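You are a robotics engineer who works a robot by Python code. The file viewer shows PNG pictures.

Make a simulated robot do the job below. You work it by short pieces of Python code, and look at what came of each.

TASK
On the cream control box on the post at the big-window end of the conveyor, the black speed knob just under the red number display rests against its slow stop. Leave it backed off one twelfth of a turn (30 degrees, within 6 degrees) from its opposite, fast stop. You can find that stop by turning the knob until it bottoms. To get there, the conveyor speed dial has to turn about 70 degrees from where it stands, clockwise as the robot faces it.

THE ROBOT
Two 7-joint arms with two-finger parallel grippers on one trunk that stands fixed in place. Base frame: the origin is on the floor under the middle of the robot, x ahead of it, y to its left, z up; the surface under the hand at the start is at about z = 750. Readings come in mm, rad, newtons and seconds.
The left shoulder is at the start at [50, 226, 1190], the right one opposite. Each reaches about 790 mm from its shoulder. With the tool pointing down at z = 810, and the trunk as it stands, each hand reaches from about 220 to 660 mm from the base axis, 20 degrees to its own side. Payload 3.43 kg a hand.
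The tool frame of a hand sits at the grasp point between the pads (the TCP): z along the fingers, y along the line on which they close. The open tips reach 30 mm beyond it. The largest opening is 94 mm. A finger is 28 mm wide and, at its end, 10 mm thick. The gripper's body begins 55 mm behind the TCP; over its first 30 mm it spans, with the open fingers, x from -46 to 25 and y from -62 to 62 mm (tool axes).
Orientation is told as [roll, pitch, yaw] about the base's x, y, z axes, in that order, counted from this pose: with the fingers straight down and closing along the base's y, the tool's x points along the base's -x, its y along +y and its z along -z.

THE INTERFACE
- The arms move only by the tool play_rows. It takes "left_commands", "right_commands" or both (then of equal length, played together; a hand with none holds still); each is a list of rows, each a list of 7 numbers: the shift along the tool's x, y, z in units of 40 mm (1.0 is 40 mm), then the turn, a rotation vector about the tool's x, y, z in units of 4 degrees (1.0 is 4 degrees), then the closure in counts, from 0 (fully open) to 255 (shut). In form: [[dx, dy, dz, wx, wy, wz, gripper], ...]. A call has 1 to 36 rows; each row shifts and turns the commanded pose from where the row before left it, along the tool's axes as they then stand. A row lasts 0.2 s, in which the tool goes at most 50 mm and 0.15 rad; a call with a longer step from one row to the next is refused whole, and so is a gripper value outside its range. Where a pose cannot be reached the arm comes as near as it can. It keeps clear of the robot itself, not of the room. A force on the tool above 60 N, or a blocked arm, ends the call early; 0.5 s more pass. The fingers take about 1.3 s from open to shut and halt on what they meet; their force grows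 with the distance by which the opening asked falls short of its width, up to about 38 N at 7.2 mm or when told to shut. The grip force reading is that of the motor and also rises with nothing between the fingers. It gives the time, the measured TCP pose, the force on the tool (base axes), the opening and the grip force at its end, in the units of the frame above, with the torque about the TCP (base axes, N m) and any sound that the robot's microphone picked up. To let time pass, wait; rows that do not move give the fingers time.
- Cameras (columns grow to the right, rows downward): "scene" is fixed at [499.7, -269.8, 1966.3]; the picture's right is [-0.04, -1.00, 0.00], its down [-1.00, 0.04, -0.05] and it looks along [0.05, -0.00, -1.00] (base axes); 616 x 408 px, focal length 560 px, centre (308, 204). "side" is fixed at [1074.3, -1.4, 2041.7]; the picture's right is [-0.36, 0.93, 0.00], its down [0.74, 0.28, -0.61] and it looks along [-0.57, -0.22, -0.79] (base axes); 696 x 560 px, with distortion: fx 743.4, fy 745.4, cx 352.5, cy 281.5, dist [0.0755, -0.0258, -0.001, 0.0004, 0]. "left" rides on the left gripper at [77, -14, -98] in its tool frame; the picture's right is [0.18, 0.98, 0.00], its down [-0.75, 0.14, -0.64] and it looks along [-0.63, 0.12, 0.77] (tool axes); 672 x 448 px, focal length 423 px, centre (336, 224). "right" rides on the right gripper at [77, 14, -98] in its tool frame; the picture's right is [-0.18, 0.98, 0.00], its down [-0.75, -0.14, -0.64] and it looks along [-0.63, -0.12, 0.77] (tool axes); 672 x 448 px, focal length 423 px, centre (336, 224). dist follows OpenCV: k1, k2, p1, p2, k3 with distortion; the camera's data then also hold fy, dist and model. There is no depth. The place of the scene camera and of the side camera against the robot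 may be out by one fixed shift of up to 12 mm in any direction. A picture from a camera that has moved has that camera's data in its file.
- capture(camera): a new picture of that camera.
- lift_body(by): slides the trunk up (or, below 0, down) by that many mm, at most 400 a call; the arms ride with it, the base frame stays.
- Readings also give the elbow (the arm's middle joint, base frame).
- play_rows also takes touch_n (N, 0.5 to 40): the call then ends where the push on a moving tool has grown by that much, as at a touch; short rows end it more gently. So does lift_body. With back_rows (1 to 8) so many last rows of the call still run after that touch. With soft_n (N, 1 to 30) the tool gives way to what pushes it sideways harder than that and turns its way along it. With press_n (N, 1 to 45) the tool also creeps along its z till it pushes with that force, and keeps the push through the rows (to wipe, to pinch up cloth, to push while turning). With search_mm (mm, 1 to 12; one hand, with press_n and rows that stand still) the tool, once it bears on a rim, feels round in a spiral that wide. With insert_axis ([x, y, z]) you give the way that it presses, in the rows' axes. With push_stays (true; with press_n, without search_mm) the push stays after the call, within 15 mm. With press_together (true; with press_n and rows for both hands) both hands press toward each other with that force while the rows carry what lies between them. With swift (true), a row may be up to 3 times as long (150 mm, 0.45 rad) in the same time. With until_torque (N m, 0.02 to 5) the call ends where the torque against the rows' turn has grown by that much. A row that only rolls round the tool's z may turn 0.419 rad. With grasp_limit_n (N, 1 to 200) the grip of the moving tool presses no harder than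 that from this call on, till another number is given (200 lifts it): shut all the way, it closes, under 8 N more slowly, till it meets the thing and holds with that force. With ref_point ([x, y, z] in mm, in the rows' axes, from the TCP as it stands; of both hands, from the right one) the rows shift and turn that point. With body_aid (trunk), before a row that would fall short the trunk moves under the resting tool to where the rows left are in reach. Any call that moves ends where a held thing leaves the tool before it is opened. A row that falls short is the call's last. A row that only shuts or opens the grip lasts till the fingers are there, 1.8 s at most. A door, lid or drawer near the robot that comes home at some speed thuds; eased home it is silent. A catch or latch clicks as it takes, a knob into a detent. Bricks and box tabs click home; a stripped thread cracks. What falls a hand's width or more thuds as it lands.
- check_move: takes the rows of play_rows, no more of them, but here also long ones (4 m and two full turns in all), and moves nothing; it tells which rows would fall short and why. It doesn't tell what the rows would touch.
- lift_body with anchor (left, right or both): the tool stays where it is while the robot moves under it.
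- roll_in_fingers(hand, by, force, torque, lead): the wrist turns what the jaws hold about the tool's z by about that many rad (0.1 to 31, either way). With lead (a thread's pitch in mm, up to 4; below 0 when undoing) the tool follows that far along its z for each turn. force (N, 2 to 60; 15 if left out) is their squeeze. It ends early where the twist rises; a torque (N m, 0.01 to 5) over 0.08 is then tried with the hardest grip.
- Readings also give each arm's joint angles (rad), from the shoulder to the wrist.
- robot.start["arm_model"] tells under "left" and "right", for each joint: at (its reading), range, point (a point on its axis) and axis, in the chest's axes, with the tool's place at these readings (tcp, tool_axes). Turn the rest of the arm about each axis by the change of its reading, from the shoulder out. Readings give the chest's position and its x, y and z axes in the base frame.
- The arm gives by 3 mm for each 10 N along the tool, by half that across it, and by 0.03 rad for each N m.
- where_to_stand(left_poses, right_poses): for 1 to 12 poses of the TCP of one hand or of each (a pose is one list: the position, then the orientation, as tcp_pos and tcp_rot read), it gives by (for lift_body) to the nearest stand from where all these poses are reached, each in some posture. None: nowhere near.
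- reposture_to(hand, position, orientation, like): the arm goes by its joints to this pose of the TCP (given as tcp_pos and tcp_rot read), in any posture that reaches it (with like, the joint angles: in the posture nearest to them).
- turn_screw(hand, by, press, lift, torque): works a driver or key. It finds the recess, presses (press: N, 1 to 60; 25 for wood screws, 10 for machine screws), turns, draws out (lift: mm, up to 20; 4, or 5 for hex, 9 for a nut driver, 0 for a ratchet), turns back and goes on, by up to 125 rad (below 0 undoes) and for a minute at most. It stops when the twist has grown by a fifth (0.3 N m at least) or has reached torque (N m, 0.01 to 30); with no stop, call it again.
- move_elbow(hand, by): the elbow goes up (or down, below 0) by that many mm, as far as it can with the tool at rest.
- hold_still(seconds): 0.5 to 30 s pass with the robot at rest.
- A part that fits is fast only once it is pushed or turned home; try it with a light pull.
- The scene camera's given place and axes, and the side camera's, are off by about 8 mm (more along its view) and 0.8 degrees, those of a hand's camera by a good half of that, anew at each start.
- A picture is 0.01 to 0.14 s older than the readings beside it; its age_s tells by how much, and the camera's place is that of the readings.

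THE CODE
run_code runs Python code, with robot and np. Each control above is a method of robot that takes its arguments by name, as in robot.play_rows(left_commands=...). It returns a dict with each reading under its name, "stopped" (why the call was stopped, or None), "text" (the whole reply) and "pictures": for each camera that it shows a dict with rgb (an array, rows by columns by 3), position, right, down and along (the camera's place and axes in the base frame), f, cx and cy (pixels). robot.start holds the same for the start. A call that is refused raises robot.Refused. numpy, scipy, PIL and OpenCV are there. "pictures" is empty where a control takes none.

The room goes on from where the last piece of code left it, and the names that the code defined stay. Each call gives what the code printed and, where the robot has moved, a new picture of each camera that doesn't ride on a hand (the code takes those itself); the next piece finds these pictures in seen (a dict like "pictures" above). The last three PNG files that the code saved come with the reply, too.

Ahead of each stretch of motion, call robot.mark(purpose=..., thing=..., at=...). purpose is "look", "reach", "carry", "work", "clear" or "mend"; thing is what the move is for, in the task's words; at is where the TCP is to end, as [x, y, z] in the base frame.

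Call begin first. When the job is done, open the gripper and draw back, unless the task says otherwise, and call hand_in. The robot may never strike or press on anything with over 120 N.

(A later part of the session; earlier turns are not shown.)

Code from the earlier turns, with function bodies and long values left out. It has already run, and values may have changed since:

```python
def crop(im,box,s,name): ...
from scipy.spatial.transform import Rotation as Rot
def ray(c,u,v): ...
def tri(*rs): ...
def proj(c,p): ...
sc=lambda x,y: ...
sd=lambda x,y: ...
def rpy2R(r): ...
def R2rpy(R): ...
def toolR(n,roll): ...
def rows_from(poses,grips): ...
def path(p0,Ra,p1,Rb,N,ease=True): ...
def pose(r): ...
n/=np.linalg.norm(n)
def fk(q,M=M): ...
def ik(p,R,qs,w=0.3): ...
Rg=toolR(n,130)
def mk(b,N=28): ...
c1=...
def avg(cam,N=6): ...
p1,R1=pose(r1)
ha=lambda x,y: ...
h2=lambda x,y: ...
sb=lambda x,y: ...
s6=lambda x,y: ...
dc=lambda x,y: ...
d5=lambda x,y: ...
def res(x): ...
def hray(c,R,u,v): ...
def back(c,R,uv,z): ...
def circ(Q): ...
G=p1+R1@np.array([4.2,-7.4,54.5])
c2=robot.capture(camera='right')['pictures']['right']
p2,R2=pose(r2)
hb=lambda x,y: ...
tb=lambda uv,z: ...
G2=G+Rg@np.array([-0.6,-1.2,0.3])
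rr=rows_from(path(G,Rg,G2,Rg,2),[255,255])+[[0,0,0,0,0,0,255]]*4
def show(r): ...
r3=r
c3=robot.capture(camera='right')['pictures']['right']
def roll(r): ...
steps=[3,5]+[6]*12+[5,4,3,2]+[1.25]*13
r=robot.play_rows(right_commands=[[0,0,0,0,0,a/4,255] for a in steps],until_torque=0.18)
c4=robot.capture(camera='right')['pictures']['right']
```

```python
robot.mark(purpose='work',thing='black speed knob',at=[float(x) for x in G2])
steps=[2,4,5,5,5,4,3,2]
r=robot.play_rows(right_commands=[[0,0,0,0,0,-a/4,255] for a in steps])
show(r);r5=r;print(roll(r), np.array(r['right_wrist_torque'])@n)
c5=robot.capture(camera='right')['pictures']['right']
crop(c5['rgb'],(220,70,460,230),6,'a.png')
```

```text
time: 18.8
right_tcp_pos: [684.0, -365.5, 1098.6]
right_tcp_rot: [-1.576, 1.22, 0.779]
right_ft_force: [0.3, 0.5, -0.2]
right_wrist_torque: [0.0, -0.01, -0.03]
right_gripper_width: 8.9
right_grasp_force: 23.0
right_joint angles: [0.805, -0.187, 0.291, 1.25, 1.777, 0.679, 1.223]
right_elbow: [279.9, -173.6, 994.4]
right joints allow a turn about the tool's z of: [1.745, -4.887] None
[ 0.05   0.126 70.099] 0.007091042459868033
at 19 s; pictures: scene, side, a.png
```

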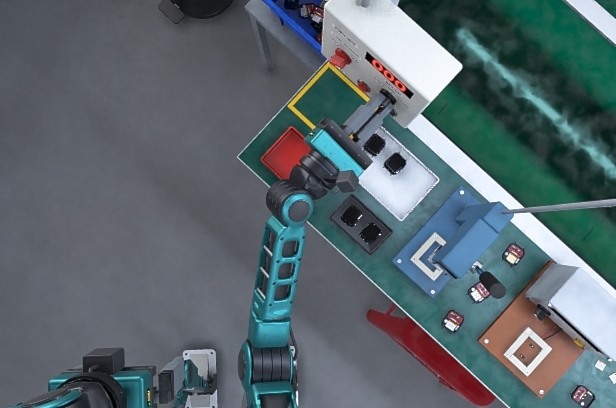

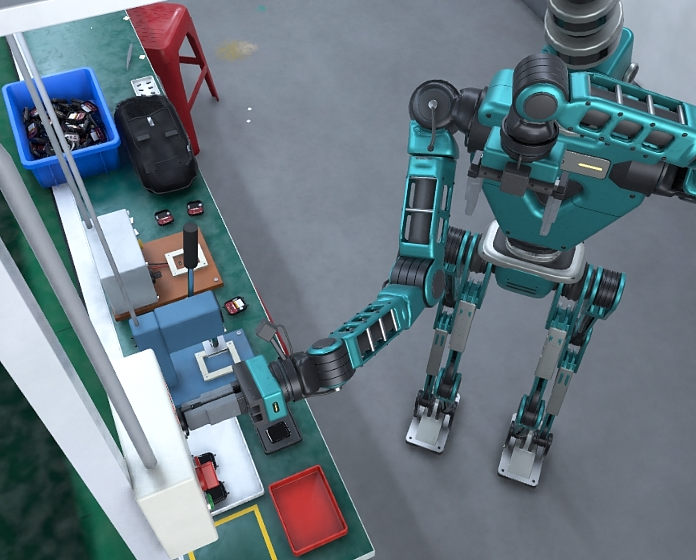

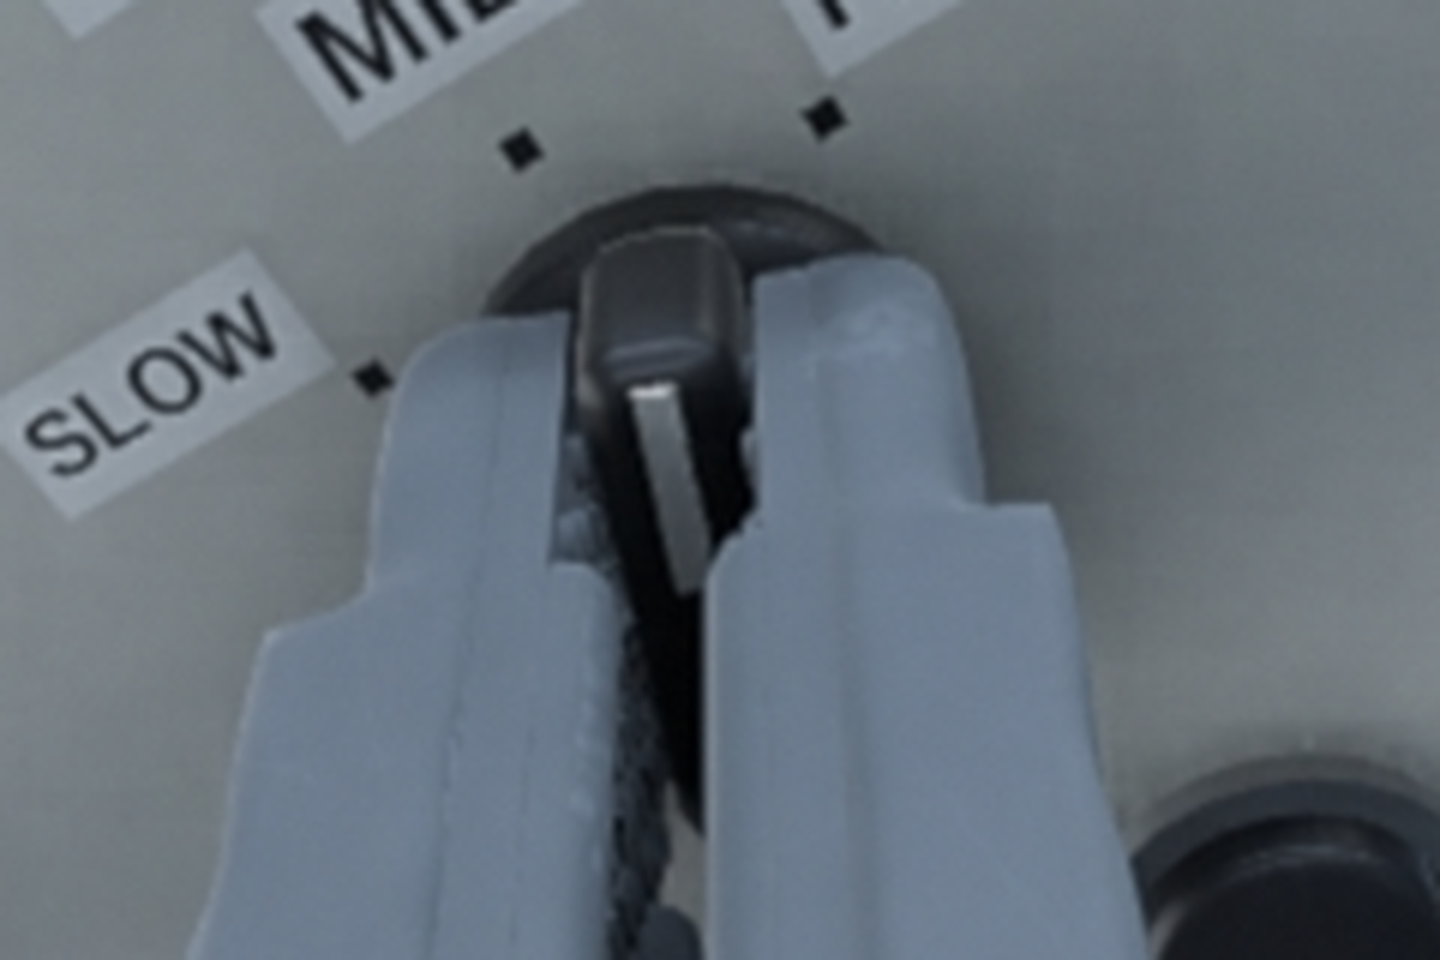

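```python
p5,R5=pose(r5)
back_steps=[4,8,12,14,14,14,12,8,4]
gs=[170,160,140,110,80,50,20,0,0]
rr=[[0,0,0,0,0,0,175]]*2+[[0,0,-d/40,0,0,0,g] for d,g in zip(back_steps,gs)]
t=robot.check_move(right_commands=rr)['text'];print(t)
if t.startswith('every row'):
    robot.mark(purpose='clear',thing='black speed knob',at=[float(x) for x in p5-R5[:,2]*sum(back_steps)])
    r=robot.play_rows(right_commands=rr);show(r);r6=r
    c6=robot.capture(camera='right')['pictures']['right']
    crop(c6['rgb'],(220,10,460,170),6,'a.png');crop(c6['rgb'],(0,0,672,448),2,'b.png')
```

```text
every row is in reach
time: 21.8
right_tcp_pos: [620.0, -301.8, 1097.3]
right_tcp_rot: [-1.566, 1.221, 0.789]
right_ft_force: [0.3, -0.1, 0.1]
right_wrist_torque: [-0.02, -0.02, -0.04]
right_gripper_width: 93.6
right_grasp_force: 0.1
right_joint angles: [0.583, -0.178, -0.003, 1.578, 1.899, 0.948, 1.164]
right_elbow: [230.2, -170.7, 951.4]
right joints allow a turn about the tool's z of: [1.745, -4.887] None
at 22 s; pictures: scene, side, a.png, b.png
```

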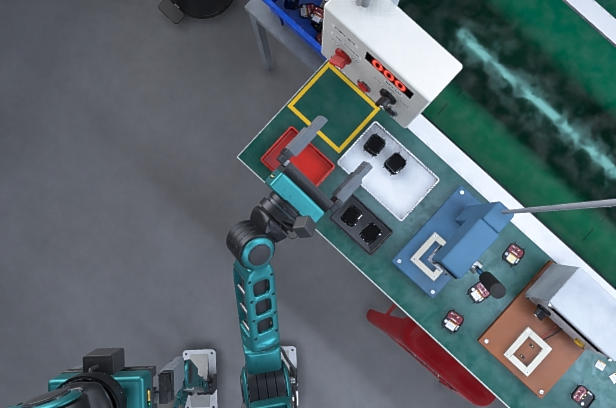

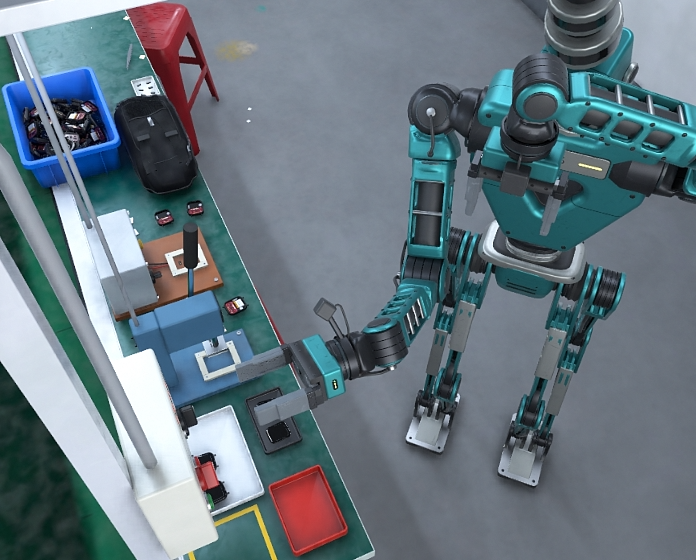

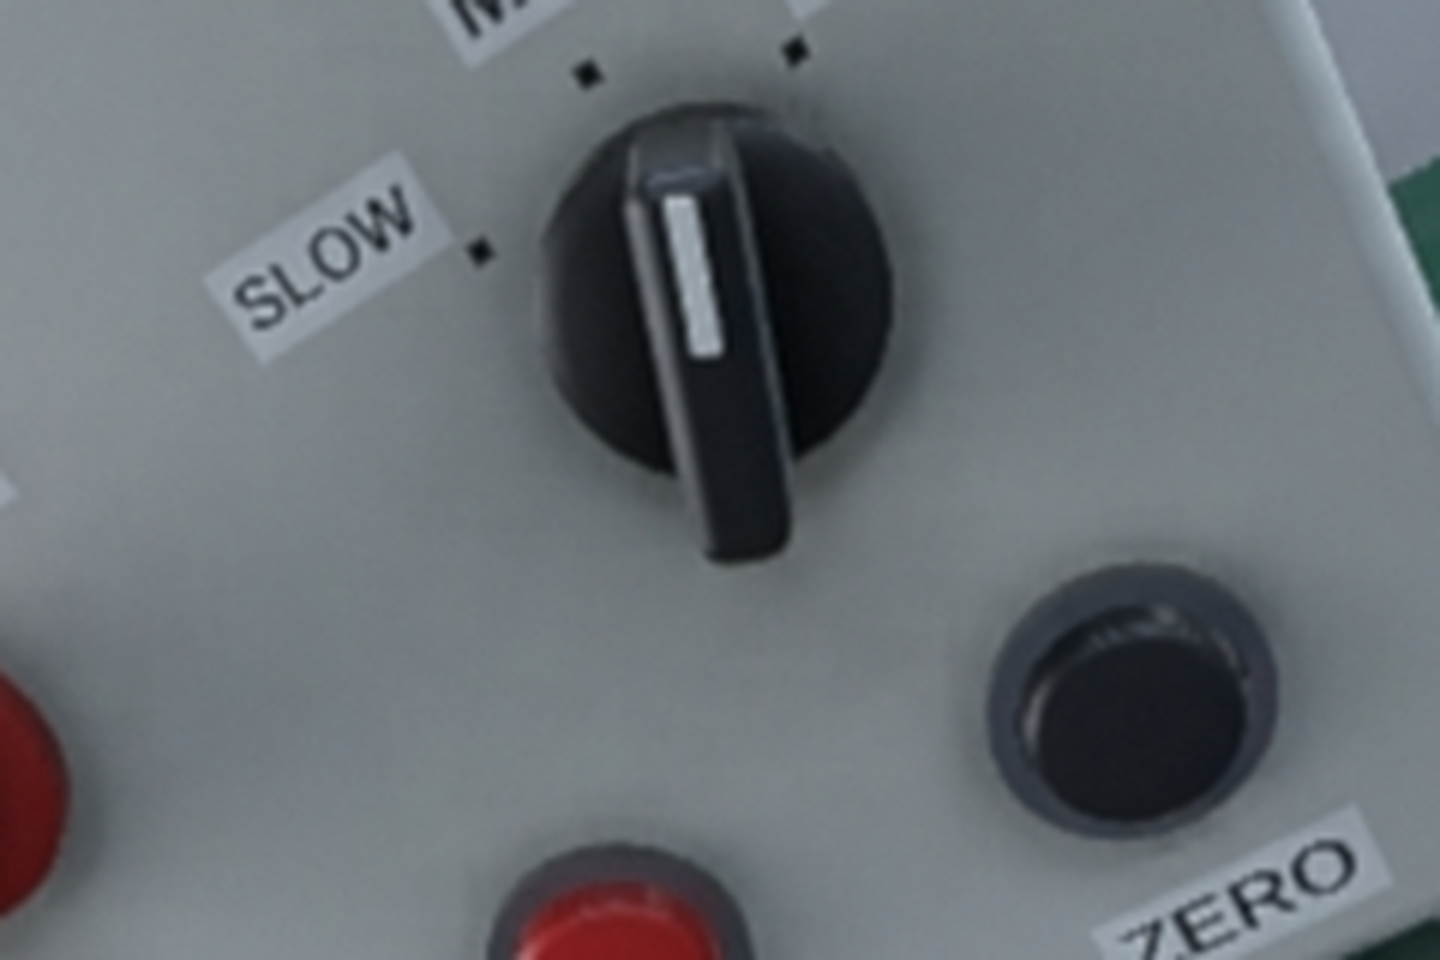

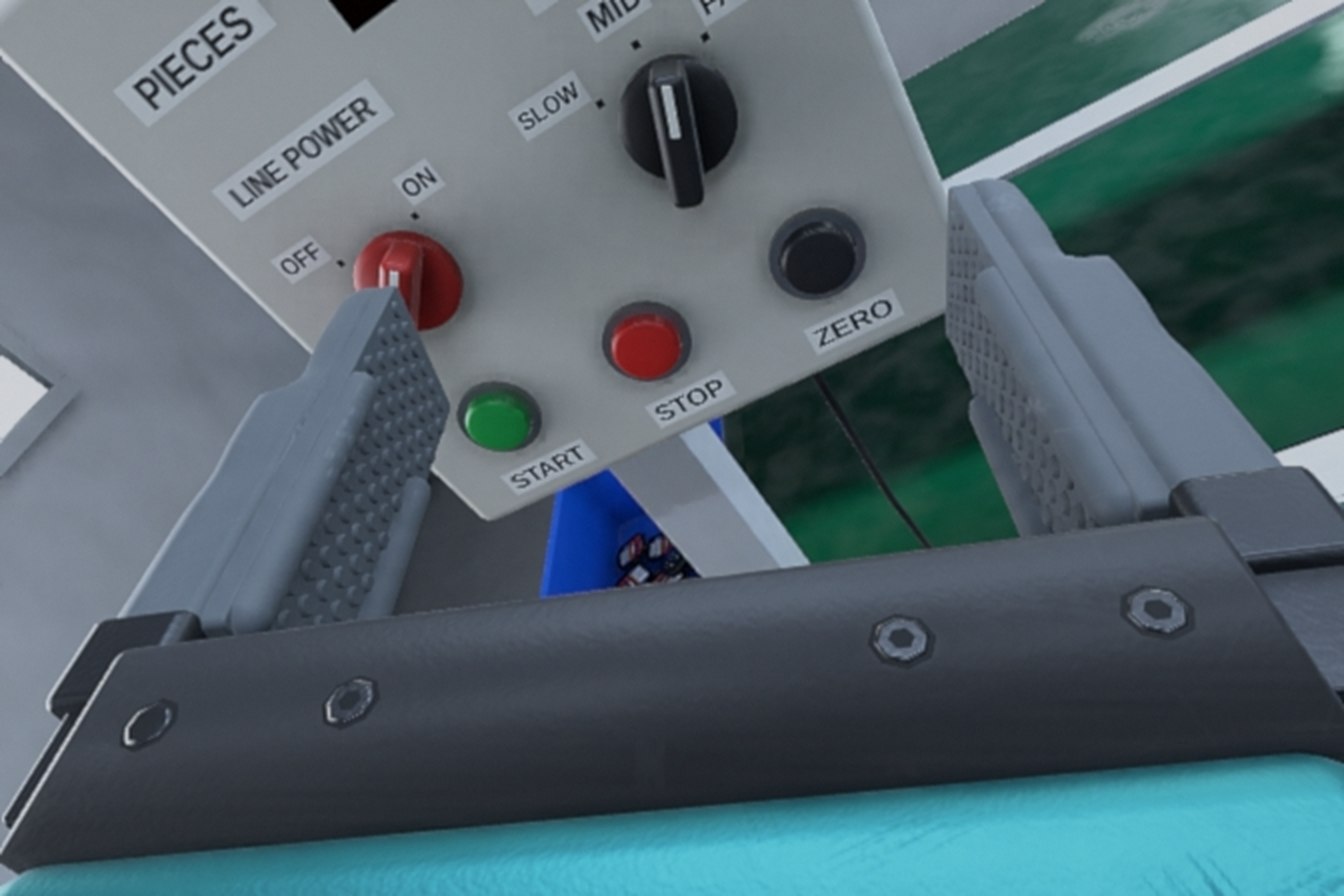

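```python
dots=[tb(ha(*u),129.5) for u in [(480,251),(588,73),(795,50)]]
cc,rad=circ(dots);A=[np.degrees(np.arctan2(d[1]-cc[1],d[0]-cc[0])) for d in dots]
a,b=[tb(ha(*u),106.5) for u in [(679,196),(706,356)]]
ang=np.degrees(np.arctan2(*(a-b)[[1,0]]))
print(cc,rad,A,ang,'from fast',A[2]-ang,'from slow',ang-A[0])
```

```text
[-0.407  1.356] 20.91570117900442 [np.float64(-70.23506068355842), np.float64(-20.060542118791755), np.float64(29.71576342327996)] 0.9587137653501904 from fast 28.75704965792977 from slow 71.19377444890861
at 22 s; pictures: none, as the robot has not moved
```

Request:
hand_in()

```text
Handed in.
```

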